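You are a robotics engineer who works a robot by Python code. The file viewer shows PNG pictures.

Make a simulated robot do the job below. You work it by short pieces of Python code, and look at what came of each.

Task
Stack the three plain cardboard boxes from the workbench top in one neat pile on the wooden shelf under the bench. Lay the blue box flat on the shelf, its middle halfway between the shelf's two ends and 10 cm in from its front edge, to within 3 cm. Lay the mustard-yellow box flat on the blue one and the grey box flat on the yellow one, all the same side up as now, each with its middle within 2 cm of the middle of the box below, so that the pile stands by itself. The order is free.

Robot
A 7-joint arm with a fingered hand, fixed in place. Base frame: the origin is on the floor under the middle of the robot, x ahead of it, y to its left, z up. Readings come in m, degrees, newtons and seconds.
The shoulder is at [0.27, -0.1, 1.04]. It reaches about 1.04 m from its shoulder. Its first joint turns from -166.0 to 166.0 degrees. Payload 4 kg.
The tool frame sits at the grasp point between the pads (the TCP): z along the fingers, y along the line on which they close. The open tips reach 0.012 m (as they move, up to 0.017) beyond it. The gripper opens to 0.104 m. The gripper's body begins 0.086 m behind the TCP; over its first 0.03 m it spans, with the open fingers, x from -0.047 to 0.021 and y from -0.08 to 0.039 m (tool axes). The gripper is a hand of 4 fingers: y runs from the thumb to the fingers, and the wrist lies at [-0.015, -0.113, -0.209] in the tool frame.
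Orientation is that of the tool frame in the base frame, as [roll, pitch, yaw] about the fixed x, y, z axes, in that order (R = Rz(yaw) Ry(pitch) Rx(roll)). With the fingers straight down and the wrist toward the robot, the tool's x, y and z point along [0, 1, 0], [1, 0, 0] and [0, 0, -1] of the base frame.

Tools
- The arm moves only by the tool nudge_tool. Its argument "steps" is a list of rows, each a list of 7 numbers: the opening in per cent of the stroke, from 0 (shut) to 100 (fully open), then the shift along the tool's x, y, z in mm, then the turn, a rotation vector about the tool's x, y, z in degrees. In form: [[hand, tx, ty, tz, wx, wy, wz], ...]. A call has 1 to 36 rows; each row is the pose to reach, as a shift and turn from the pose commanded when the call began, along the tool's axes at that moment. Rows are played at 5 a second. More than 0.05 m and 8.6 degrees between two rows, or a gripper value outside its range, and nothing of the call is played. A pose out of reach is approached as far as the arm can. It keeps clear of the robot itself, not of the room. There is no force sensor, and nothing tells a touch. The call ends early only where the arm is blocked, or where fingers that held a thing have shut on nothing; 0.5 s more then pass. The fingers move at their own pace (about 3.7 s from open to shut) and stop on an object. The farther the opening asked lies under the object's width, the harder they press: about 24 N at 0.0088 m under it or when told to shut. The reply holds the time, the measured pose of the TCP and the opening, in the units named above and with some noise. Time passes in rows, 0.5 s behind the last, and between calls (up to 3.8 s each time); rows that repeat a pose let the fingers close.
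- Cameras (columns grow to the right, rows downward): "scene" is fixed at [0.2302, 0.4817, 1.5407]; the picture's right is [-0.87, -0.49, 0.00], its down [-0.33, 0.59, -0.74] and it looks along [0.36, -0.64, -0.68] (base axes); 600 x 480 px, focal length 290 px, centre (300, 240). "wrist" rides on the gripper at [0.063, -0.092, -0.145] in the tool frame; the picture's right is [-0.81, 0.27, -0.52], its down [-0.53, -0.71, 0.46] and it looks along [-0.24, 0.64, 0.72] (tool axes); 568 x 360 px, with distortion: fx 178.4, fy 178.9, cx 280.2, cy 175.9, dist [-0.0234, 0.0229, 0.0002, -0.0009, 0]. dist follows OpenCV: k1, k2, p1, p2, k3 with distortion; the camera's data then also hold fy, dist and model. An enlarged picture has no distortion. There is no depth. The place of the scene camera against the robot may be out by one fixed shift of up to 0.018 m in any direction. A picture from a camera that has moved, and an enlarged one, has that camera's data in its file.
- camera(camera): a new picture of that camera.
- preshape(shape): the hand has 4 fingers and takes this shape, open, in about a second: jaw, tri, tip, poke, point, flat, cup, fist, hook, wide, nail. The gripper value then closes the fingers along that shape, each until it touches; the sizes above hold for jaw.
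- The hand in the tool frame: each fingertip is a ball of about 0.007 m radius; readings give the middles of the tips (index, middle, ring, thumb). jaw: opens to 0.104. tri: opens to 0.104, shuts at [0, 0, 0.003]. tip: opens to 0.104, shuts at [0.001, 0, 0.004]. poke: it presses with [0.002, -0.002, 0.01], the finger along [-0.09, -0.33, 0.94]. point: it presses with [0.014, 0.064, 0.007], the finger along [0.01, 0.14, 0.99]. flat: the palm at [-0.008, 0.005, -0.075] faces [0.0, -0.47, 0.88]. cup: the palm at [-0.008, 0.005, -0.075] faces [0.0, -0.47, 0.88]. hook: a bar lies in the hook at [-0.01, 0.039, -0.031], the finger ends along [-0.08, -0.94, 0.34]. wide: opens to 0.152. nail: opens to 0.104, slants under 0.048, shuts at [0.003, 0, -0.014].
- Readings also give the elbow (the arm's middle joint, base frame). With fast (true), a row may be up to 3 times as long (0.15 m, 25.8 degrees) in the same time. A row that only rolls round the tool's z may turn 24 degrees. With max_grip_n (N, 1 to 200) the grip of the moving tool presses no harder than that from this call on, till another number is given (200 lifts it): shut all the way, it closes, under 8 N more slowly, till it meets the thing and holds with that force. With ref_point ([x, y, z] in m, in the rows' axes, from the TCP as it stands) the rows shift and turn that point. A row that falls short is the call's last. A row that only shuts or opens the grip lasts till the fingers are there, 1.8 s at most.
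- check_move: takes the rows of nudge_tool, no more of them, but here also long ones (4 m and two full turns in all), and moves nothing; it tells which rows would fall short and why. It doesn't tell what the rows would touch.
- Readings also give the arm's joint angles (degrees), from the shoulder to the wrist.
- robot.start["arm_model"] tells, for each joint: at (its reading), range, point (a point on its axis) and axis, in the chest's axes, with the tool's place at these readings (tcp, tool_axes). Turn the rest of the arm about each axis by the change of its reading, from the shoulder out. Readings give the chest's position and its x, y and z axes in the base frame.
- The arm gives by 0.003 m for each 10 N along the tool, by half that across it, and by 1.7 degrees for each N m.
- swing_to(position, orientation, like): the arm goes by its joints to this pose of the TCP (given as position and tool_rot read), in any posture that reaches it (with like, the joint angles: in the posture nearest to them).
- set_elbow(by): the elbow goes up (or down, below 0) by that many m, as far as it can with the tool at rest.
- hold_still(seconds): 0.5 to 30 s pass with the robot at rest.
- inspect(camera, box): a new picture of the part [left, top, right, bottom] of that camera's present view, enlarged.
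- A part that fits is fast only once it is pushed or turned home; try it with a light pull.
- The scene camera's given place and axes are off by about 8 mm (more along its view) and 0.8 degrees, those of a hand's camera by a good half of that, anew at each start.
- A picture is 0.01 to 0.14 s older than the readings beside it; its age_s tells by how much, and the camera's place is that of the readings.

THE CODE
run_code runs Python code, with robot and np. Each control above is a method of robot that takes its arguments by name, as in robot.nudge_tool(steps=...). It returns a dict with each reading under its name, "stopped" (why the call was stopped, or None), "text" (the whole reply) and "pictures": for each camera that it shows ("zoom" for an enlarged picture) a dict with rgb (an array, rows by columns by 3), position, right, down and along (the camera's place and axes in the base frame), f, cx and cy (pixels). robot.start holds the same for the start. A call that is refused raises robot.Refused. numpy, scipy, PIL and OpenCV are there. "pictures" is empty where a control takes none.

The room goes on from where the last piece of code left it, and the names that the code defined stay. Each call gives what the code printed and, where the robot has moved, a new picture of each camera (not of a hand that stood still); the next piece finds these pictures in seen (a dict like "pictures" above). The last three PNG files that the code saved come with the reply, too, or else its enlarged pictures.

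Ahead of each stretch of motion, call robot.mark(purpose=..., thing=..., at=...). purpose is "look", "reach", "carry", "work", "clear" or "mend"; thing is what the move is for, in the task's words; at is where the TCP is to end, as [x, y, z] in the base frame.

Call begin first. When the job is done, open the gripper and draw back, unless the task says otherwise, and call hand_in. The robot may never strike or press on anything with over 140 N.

Request:
begin()

```text
The code runs in /workdir/runs/start0.
clock: 0.0
position: [0.4584, -0.2721, 1.1414]
tool_rot: [-179.9, -0.1, 89.9]
finger_gap: 0.1039
shape: jaw
fingertips: [[0.0068, 0.0579, 0.0025], [-0.0105, 0.0592, 0.0037], [-0.0281, 0.0581, -0.0001], [0.0, -0.0591, 0.0015]]
joint angles: [2.9, -41.9, -33.9, 137.0, -1.7, 48.0, -34.9]
elbow: [0.011, -0.1097, 1.3777]
chest position: [0.271, -0.0004, 1.0389]
chest axes: [[1.0, -0.0004, -0.0011], [0.0004, 1.0, 0.0011], [0.0011, -0.0011, 1.0]]
at 0 s; pictures: scene, wrist
```

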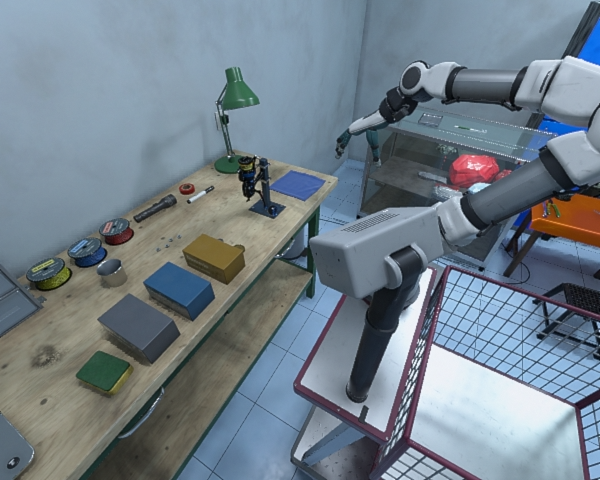

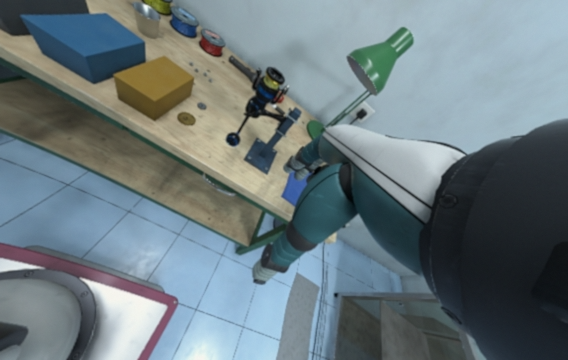

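```python
import numpy as np, cv2
from PIL import Image
print(robot.start.keys())
print(robot.start['arm_model'])
for k,v in robot.start['pictures'].items():
    print(k,{a:b for a,b in v.items() if a!='rgb'})
S0=robot.start['pictures']['scene']; W0=robot.start['pictures']['wrist']
Image.fromarray(S0['rgb']).resize((1500,1200),Image.LANCZOS).save('s0.png')
Image.fromarray(W0['rgb']).resize((1704,1080),Image.LANCZOS).save('w0.png')
```

```text
dict_keys(['stopped', 'text', 'clock', 'position', 'tool_rot', 'finger_gap', 'shape', 'fingertips', 'joint angles', 'elbow', 'chest position', 'chest axes', 'pictures', 'arm_model'])
{'at': [2.88, -41.86, -33.88, 137.01, -1.75, 48.03, -34.87], 'range': [[-164.0, 164.0], [-84.0, 118.0], [-147.0, 147.0], [2.0, 147.0], [-164.0, 164.0], [-115.0, 115.0], [-172.0, 172.0]], 'point': [[-0.001, -0.099, -0.1429], [-0.0011, -0.0989, 0.0011], [-0.086, -0.0945, 0.0957], [-0.2605, -0.1078, 0.3388], [-0.1544, -0.1753, 0.3554], [0.0731, -0.2841, 0.3131], [0.1153, -0.2842, 0.2573]], 'axis': [[0.0011, -0.0011, -1.0], [0.0503, 0.9987, -0.001], [-0.6673, 0.0344, 0.744], [0.456, 0.8087, 0.3717], [0.8896, -0.4256, -0.1655], [0.4565, 0.8207, 0.3436], [0.6027, -0.0012, -0.798]], 'slides': [False, False, False, False, False, False, False], 'tcp': [0.1868, -0.2694, 0.104], 'tool_axes': [[0.0004, 1.0, -0.0012], [1.0, -0.0004, 0.0011], [0.0011, -0.0012, -1.0]]}
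scene {'position': array([0.2302, 0.4817, 1.5407]), 'right': array([-0.8734, -0.4869,  0.    ]), 'down': array([-0.3297,  0.5914, -0.7359]), 'along': array([ 0.3583, -0.6427, -0.6771]), 'f': 290.0, 'cx': 300.0, 'cy': 240.0, 'age_s': 0.053}
wrist {'position': array([ 0.3663, -0.2106,  1.2863]), 'right': array([ 0.2745, -0.8112,  0.5164]), 'down': array([-0.7145, -0.5314, -0.4551]), 'along': array([ 0.6435, -0.244 , -0.7255]), 'f': 178.4, 'cx': 280.2, 'cy': 175.9, 'fy': 178.9, 'dist': array([-0.0234,  0.0229,  0.0002, -0.0009,  0.    ]), 'model': 'radial', 'age_s': 0.036}
at 0 s; pictures: s0.png, w0.png
```

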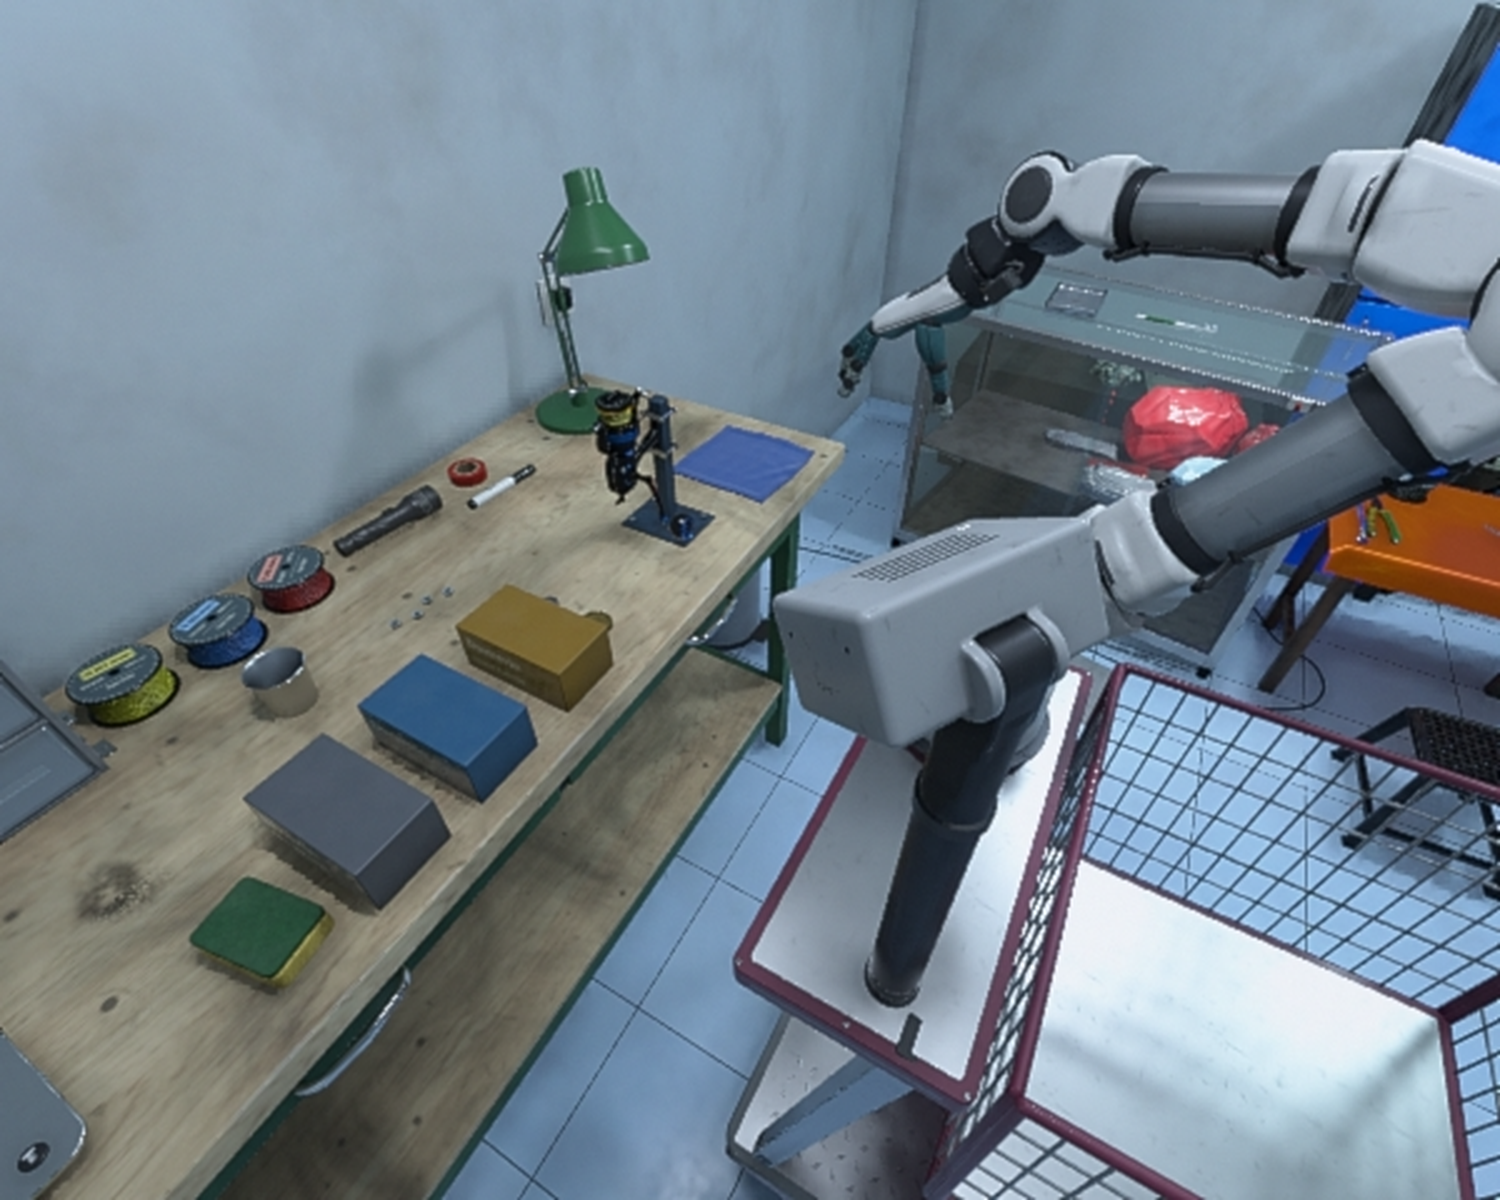

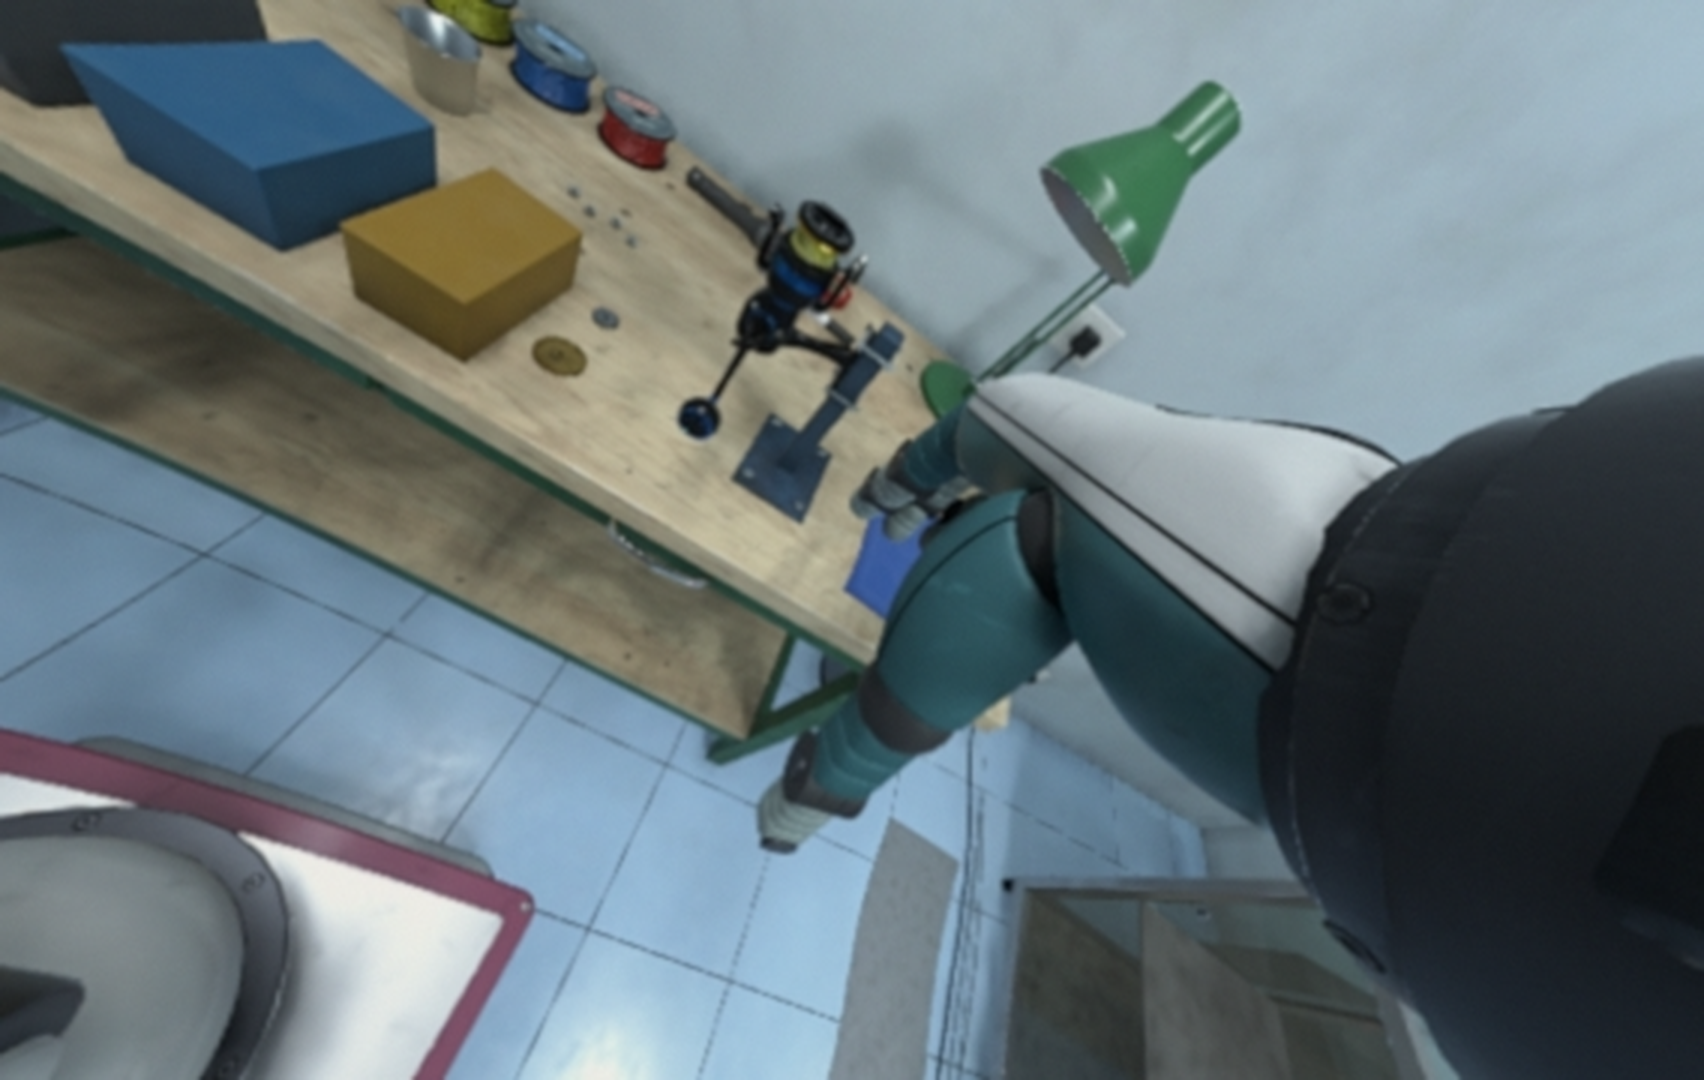

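```python
Z={}
def zoom(name,cam,box,save=True):
    r=robot.inspect(camera=cam,box=box)
    p=r['pictures']['zoom']; Z[name]=p
    if save: Image.fromarray(p['rgb']).save(name+'.png')
    print(name,p['rgb'].shape,{a:b for a,b in p.items() if a!='rgb'})
    return p
zoom('sb','scene',[80,215,270,375])
zoom('wb','wrist',[0,0,220,140])
zoom('sr','scene',[230,160,360,310])
```

```text
sb (480, 600, 3) {'position': array([0.2302, 0.4817, 1.5407]), 'right': array([-0.8734, -0.4869,  0.    ]), 'down': array([-0.3297,  0.5914, -0.7359]), 'along': array([ 0.3583, -0.6427, -0.6771]), 'f': 870.0, 'cx': 675.0, 'cy': 75.0, 'age_s': 0.053}
wb (357, 568, 3) {'position': array([ 0.3663, -0.2106,  1.2863]), 'right': array([ 0.2745, -0.8112,  0.5164]), 'down': array([-0.7145, -0.5314, -0.4551]), 'along': array([ 0.6435, -0.244 , -0.7255]), 'f': 450.5, 'cx': 692.0, 'cy': 442.4, 'age_s': 0.036}
sr (480, 600, 3) {'position': array([0.2302, 0.4817, 1.5407]), 'right': array([-0.8734, -0.4869,  0.    ]), 'down': array([-0.3297,  0.5914, -0.7359]), 'along': array([ 0.3583, -0.6427, -0.6771]), 'f': 928.0, 'cx': 316.0, 'cy': 256.0, 'age_s': 0.053}
at 0 s; pictures: sb.png, wb.png, sr.png
```

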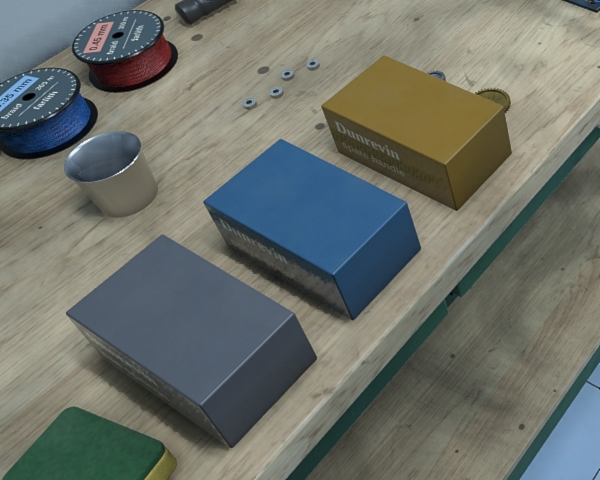

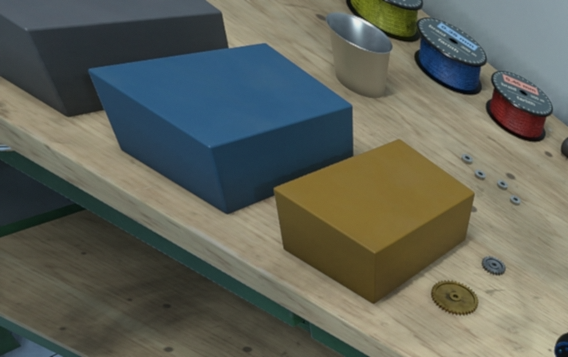

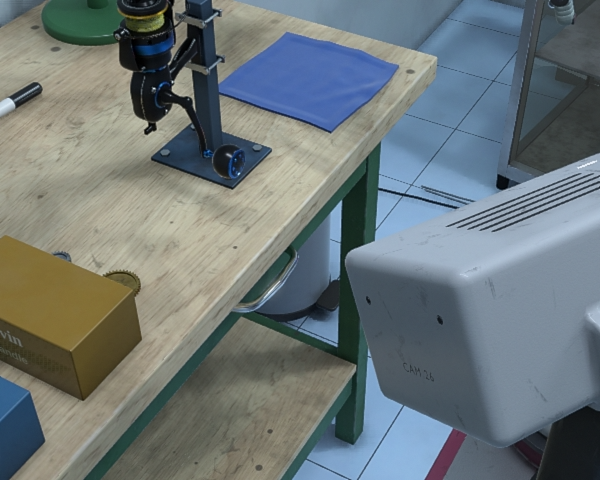

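```python
def up(name,k=2):
    Image.fromarray(Z[name]['rgb']).resize((Z[name]['rgb'].shape[1]*k,Z[name]['rgb'].shape[0]*k),Image.BICUBIC).save(name+'.png')
zoom('sy','scene',[165,220,265,300]);up('sy')
zoom('sbl','scene',[130,250,230,330]);up('sbl')
zoom('sg','scene',[90,288,190,368]);up('sg')
```

```text
sy (480, 600, 3) {'position': array([0.2302, 0.4817, 1.5407]), 'right': array([-0.8734, -0.4869,  0.    ]), 'down': array([-0.3297,  0.5914, -0.7359]), 'along': array([ 0.3583, -0.6427, -0.6771]), 'f': 1740.0, 'cx': 810.0, 'cy': 120.0, 'age_s': 0.053}
sbl (480, 600, 3) {'position': array([0.2302, 0.4817, 1.5407]), 'right': array([-0.8734, -0.4869,  0.    ]), 'down': array([-0.3297,  0.5914, -0.7359]), 'along': array([ 0.3583, -0.6427, -0.6771]), 'f': 1740.0, 'cx': 1020.0, 'cy': -60.0, 'age_s': 0.053}
sg (480, 600, 3) {'position': array([0.2302, 0.4817, 1.5407]), 'right': array([-0.8734, -0.4869,  0.    ]), 'down': array([-0.3297,  0.5914, -0.7359]), 'along': array([ 0.3583, -0.6427, -0.6771]), 'f': 1740.0, 'cx': 1260.0, 'cy': -288.0, 'age_s': 0.053}
at 0 s; pictures: sy.png, sbl.png, sg.png
```

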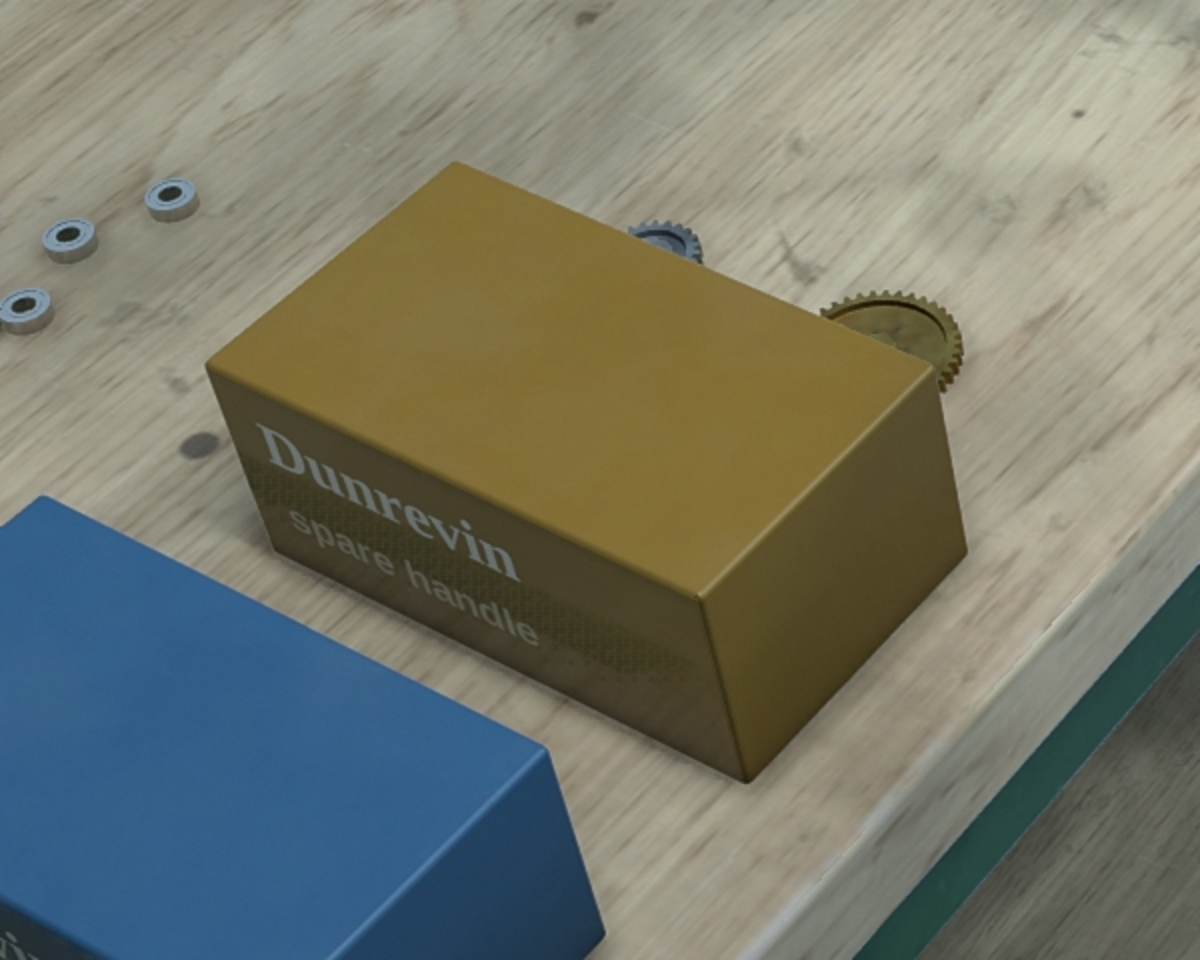

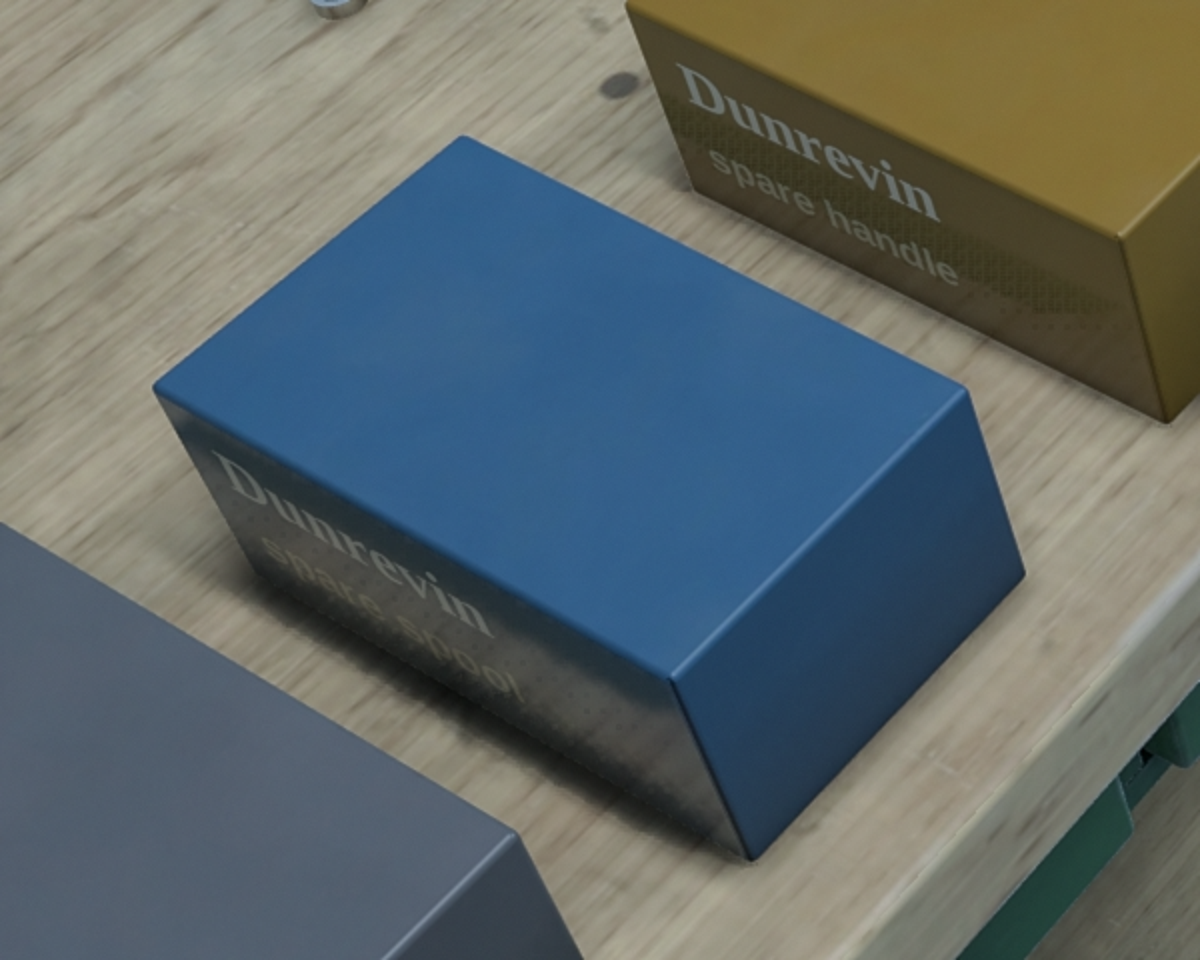

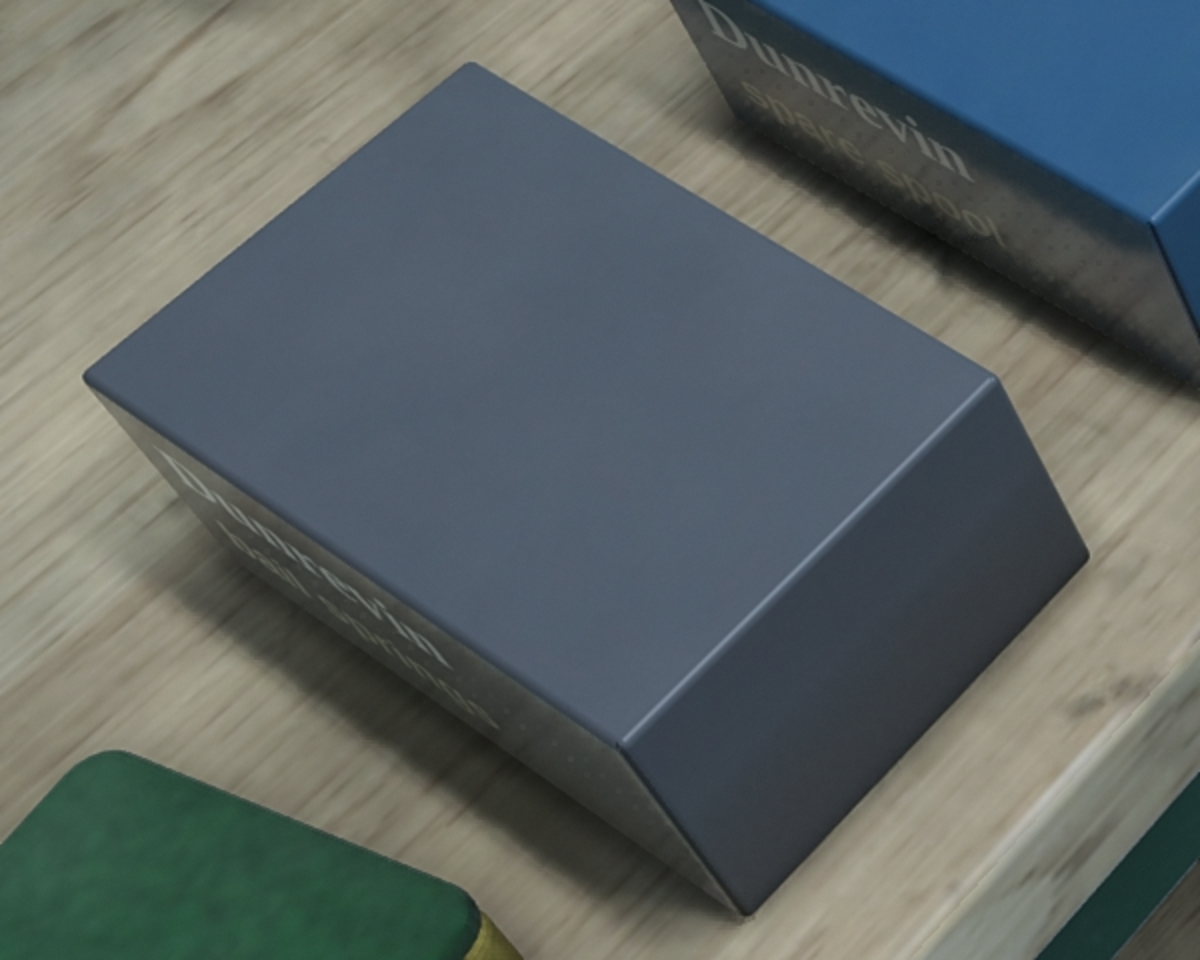

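```python
zoom('wy','wrist',[100,45,220,125]);up('wy')
zoom('wbl','wrist',[10,0,160,95]);up('wbl')
zoom('wr','wrist',[180,160,340,265]);up('wr')
```

```text
wy (357, 568, 3) {'position': array([ 0.3663, -0.2106,  1.2863]), 'right': array([ 0.2745, -0.8112,  0.5164]), 'down': array([-0.7145, -0.5314, -0.4551]), 'along': array([ 0.6435, -0.244 , -0.7255]), 'f': 790.5, 'cx': 815.1, 'cy': 581.6, 'age_s': 0.036}
wbl (357, 568, 3) {'position': array([ 0.3663, -0.2106,  1.2863]), 'right': array([ 0.2745, -0.8112,  0.5164]), 'down': array([-0.7145, -0.5314, -0.4551]), 'along': array([ 0.6435, -0.244 , -0.7255]), 'f': 654.8, 'cx': 967.7, 'cy': 636.2, 'age_s': 0.036}
wr (357, 568, 3) {'position': array([ 0.3663, -0.2106,  1.2863]), 'right': array([ 0.2745, -0.8112,  0.5164]), 'down': array([-0.7145, -0.5314, -0.4551]), 'along': array([ 0.6435, -0.244 , -0.7255]), 'f': 605.3, 'cx': 352.3, 'cy': 53.9, 'age_s': 0.036}
at 0 s; pictures: wy.png, wbl.png, wr.png
```

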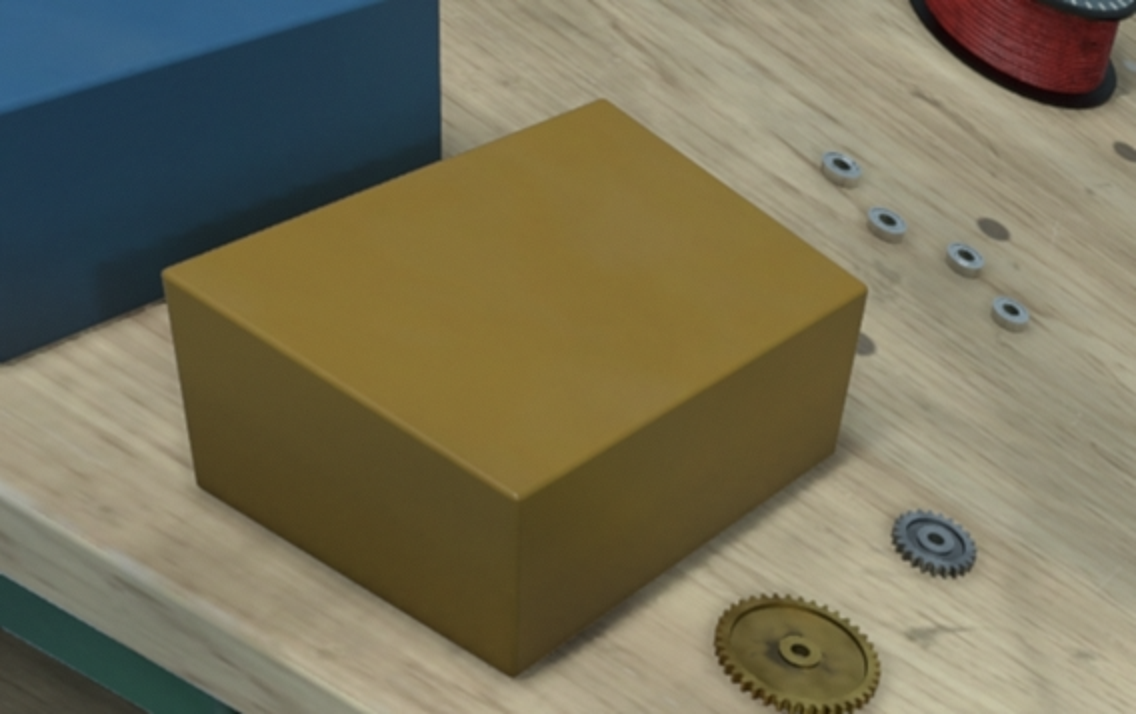

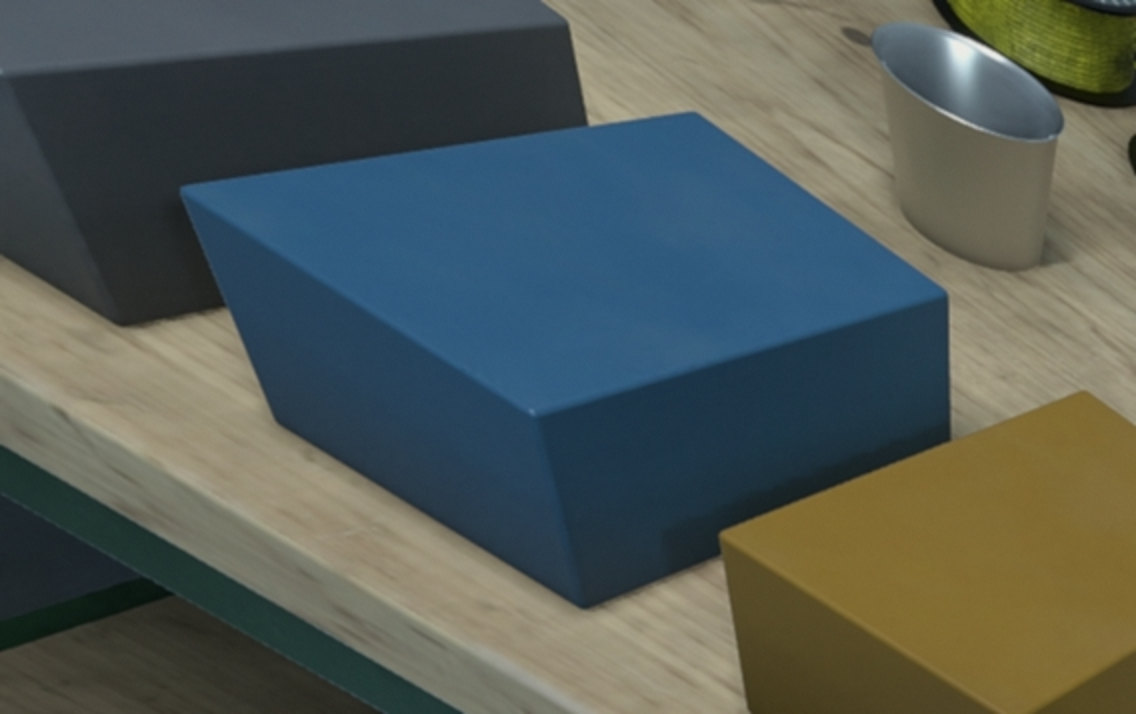

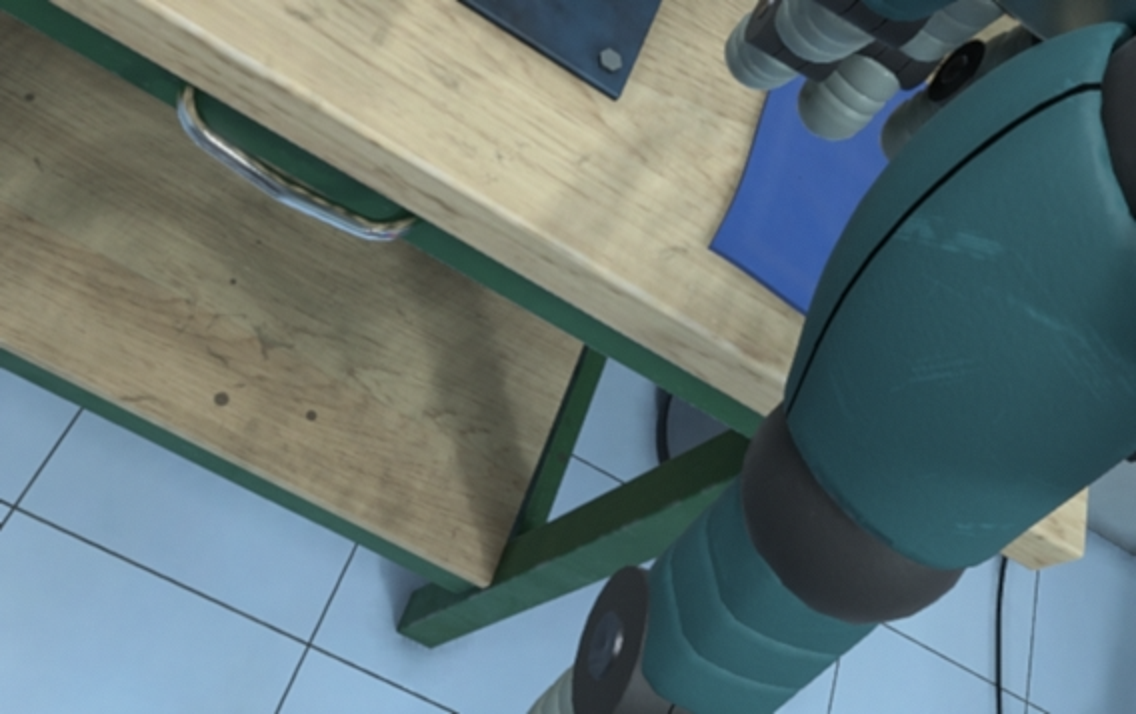

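```python
def ray(p,u,v):
    if 'dist' in p and p.get('dist') is not None:
        K=np.array([[p['f'],0,p['cx']],[0,p.get('fy',p['f']),p['cy']],[0,0,1]])
        x,y=cv2.undistortPoints(np.array([[[u,v]]],float),K,np.array(p['dist'],float)).ravel()
    else:
        x,y=(u-p['cx'])/p['f'],(v-p['cy'])/p['f']
    d=p['right']*x+p['down']*y+p['along']
    return np.array(p['position'],float),d/np.linalg.norm(d)
def tri(rs):
    A=np.zeros((3,3));b=np.zeros(3)
    for o,d in rs:
        M=np.eye(3)-np.outer(d,d);A+=M;b+=M@o
    X=np.linalg.solve(A,b)
    return X,[np.linalg.norm(np.cross(X-o,d)) for o,d in rs]
def onz(r,z):
    o,d=r;return o+d*(z-o[2])/d[2]
def R2(n,u,v,k=2): return ray(Z[n],u/k,v/k)
np.set_printoptions(precision=4,suppress=True,linewidth=160)
pairs={
'y_top_nearL':(('sy',701,597),('wy',162,271)),
'y_top_nearR':(('sy',936,367),('wy',518,499)),
'y_top_farR':(('sy',456,160),('wy',868,289)),
'y_top_farL':(('sy',205,365),('wy',602,97)),
'y_bot_nearL':(('sy',749,785),('wy',197,485)),
'y_bot_nearR':(('sy',968,552),('wy',514,677)),
'b_top_nearL':(('sbl',672,680),('wbl',180,187)),
'b_top_nearR':(('sbl',968,389),('wbl',536,415)),
'b_top_farR':(('sbl',464,134),('wbl',948,293)),
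'b_top_farL':(('sbl',151,387),('wbl',696,111)),
'b_bot_nearL':(('sbl',753,862),('wbl',275,420)),
'b_bot_nearR':(('sbl',1026,574),('wbl',584,609)),
'g_top_farR':(('sg',471,60),('wbl',568,20)),
'g_bot_nearR':(('sg',1090,557),('wbl',120,327)),
'bear1':(('sy',170,193),('wy',1011,310)),
'bear2':(('sy',68,234),('wy',966,255)),
'bear3':(('sy',23,305),('wy',887,220)),
'shelfcorner':(('sr',355*2,366*2),('wr',487,587)),
'knot1':(('sr',258.5*2,467*2),('wr',221,399)),
'plate':(('sr',233*2,189*2),('wr',616,100)),
'topcorner':(('sr',437*2,57*2),('wr',1088,490)),
}
for k,(a,b) in pairs.items():
    X,e=tri([R2(*a),R2(*b)]);print(k,X,np.array(e))
```

```text
y_top_nearL [0.6832 0.108  0.9163] [0.0061 0.0061]
y_top_nearR [0.6832 0.0181 0.9158] [0.0055 0.0055]
y_top_farR [0.8441 0.0186 0.9145] [0.0073 0.0073]
y_top_farL [0.844  0.1091 0.9149] [0.0073 0.0073]
y_bot_nearL [0.6828 0.1086 0.8465] [0.0063 0.0063]
y_bot_nearR [0.6831 0.0186 0.8468] [0.0058 0.0058]
b_top_nearL [0.6837 0.2508 0.9161] [0.0067 0.0067]
b_top_nearR [0.684  0.1603 0.9155] [0.0061 0.0061]
b_top_farR [0.8442 0.161  0.9149] [0.0078 0.0078]
b_top_farL [0.845  0.2515 0.9148] [0.0079 0.0079]
b_bot_nearL [0.683  0.2513 0.8471] [0.007 0.007]
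b_bot_nearR [0.6831 0.1611 0.8468] [0.0065 0.0065]
g_top_farR [0.8445 0.2933 0.9154] [0.0082 0.0082]
g_bot_nearR [0.6832 0.2936 0.8465] [0.0074 0.0074]
bear1 [0.9714 0.0229 0.8489] [0.0085 0.0085]
bear2 [0.9837 0.0504 0.8489] [0.0086 0.0086]
bear3 [0.9716 0.0779 0.8488] [0.0087 0.0087]
shelfcorner [ 0.7067 -0.5381  0.2254] [0.0092 0.0092]
knot1 [ 0.7428 -0.2582  0.2323] [0.0096 0.0096]
plate [ 0.8193 -0.3411  0.7399] [0.0013 0.0013]
topcorner [ 0.6406 -0.5832  0.8847] [0.0108 0.0108]
at 0 s; pictures: none, as the robot has not moved
```

```python
zoom('sh','scene',[325,85,425,175]);up('sh')
zoom('sd','scene',[190,280,290,360]);up('sd')
zoom('wd','wrist',[75,95,170,155]);up('wd')
```

```text
sh (480, 600, 3) {'position': array([0.2302, 0.4817, 1.5407]), 'right': array([-0.8734, -0.4869,  0.    ]), 'down': array([-0.3297,  0.5914, -0.7359]), 'along': array([ 0.3583, -0.6427, -0.6771]), 'f': 1546.7, 'cx': -100.0, 'cy': 826.7, 'age_s': 0.053}
sd (480, 600, 3) {'position': array([0.2302, 0.4817, 1.5407]), 'right': array([-0.8734, -0.4869,  0.    ]), 'down': array([-0.3297,  0.5914, -0.7359]), 'along': array([ 0.3583, -0.6427, -0.6771]), 'f': 1740.0, 'cx': 660.0, 'cy': -240.0, 'age_s': 0.053}
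wd (357, 568, 3) {'position': array([ 0.3663, -0.2106,  1.2863]), 'right': array([ 0.2745, -0.8112,  0.5164]), 'down': array([-0.7145, -0.5314, -0.4551]), 'along': array([ 0.6435, -0.244 , -0.7255]), 'f': 1056.1, 'cx': 1212.1, 'cy': 479.7, 'age_s': 0.036}
at 0 s; pictures: sh.png, sd.png, wd.png
```

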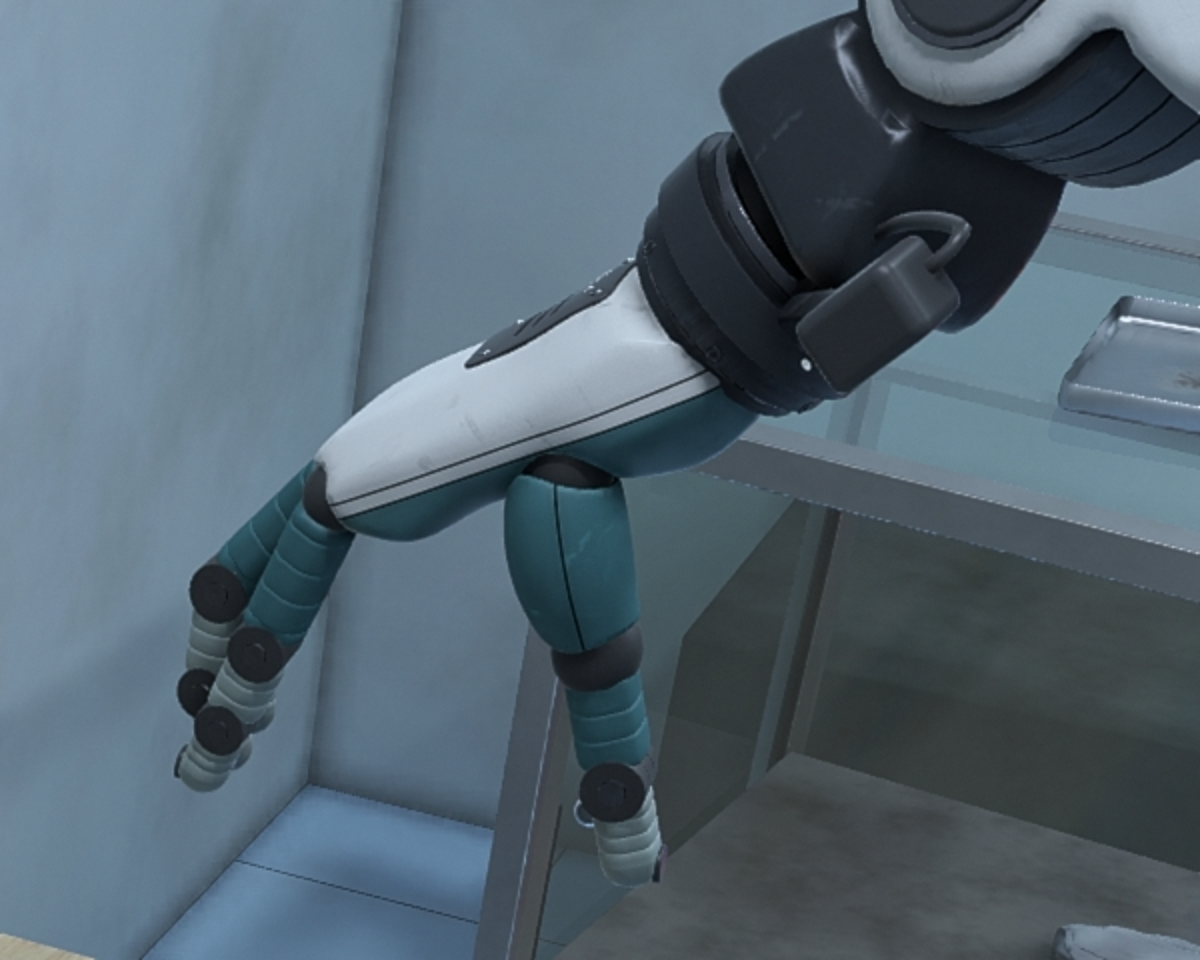

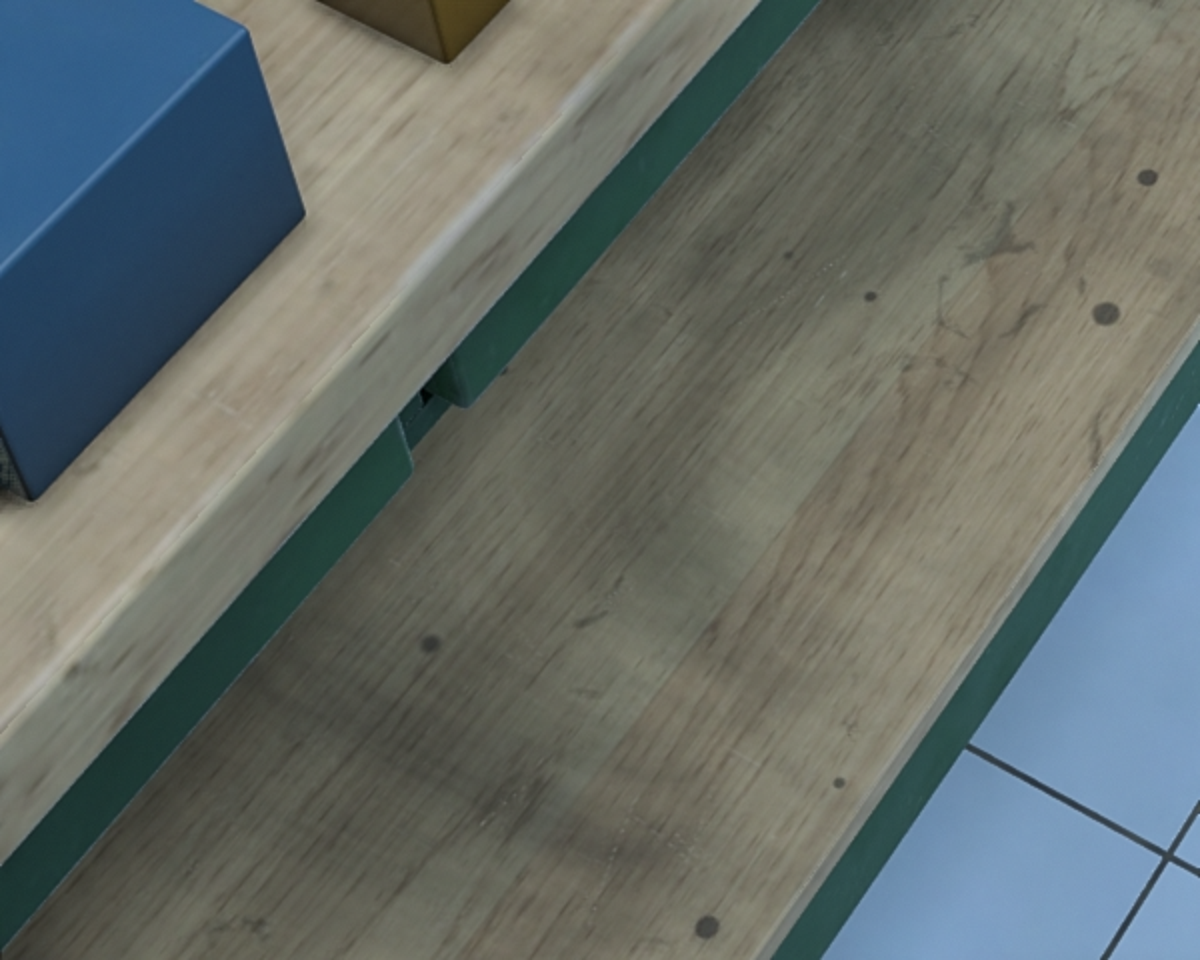

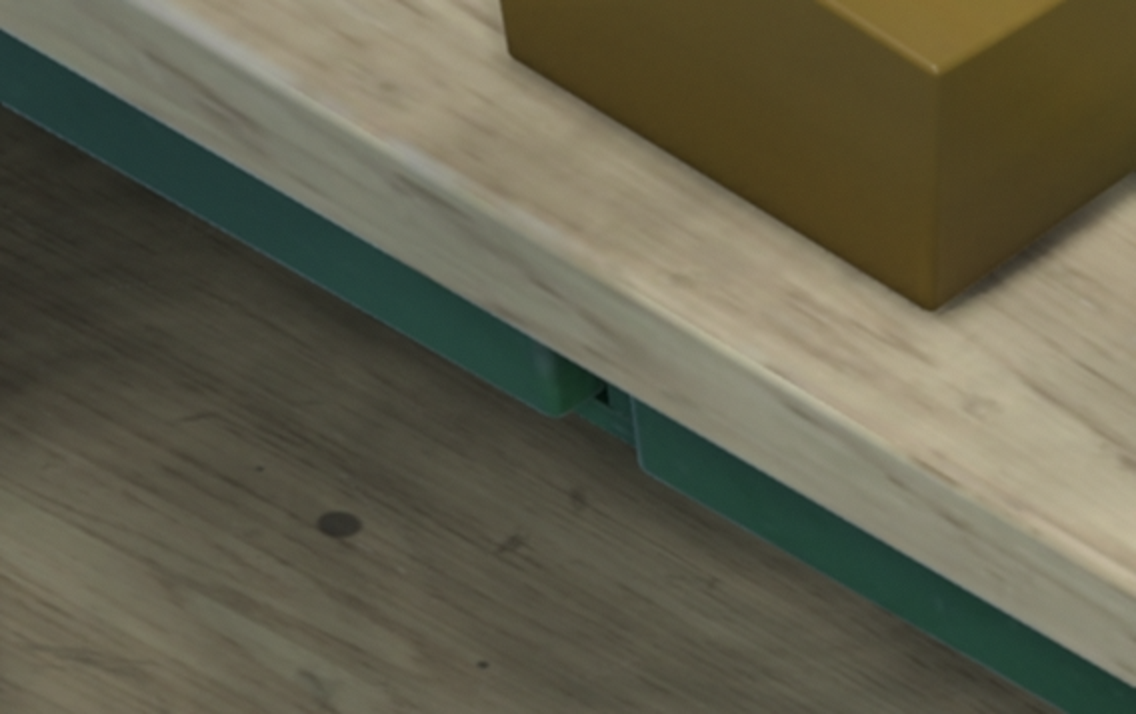

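```python
zoom('wl','wrist',[0,45,150,150]);up('wl')
zoom('wf','wrist',[200,140,400,300]);up('wf')
zoom('sl','scene',[60,360,210,480]);up('sl')
```

```text
wl (357, 568, 3) {'position': array([ 0.3663, -0.2106,  1.2863]), 'right': array([ 0.2745, -0.8112,  0.5164]), 'down': array([-0.7145, -0.5314, -0.4551]), 'along': array([ 0.6435, -0.244 , -0.7255]), 'f': 602.0, 'cx': 947.5, 'cy': 439.5, 'age_s': 0.036}
wf (357, 568, 3) {'position': array([ 0.3663, -0.2106,  1.2863]), 'right': array([ 0.2745, -0.8112,  0.5164]), 'down': array([-0.7145, -0.5314, -0.4551]), 'along': array([ 0.6435, -0.244 , -0.7255]), 'f': 397.0, 'cx': 239.1, 'cy': 80.2, 'age_s': 0.036}
sl (480, 600, 3) {'position': array([0.2302, 0.4817, 1.5407]), 'right': array([-0.8734, -0.4869,  0.    ]), 'down': array([-0.3297,  0.5914, -0.7359]), 'along': array([ 0.3583, -0.6427, -0.6771]), 'f': 1160.0, 'cx': 960.0, 'cy': -480.0, 'age_s': 0.053}
at 0 s; pictures: wl.png, wf.png, sl.png
```

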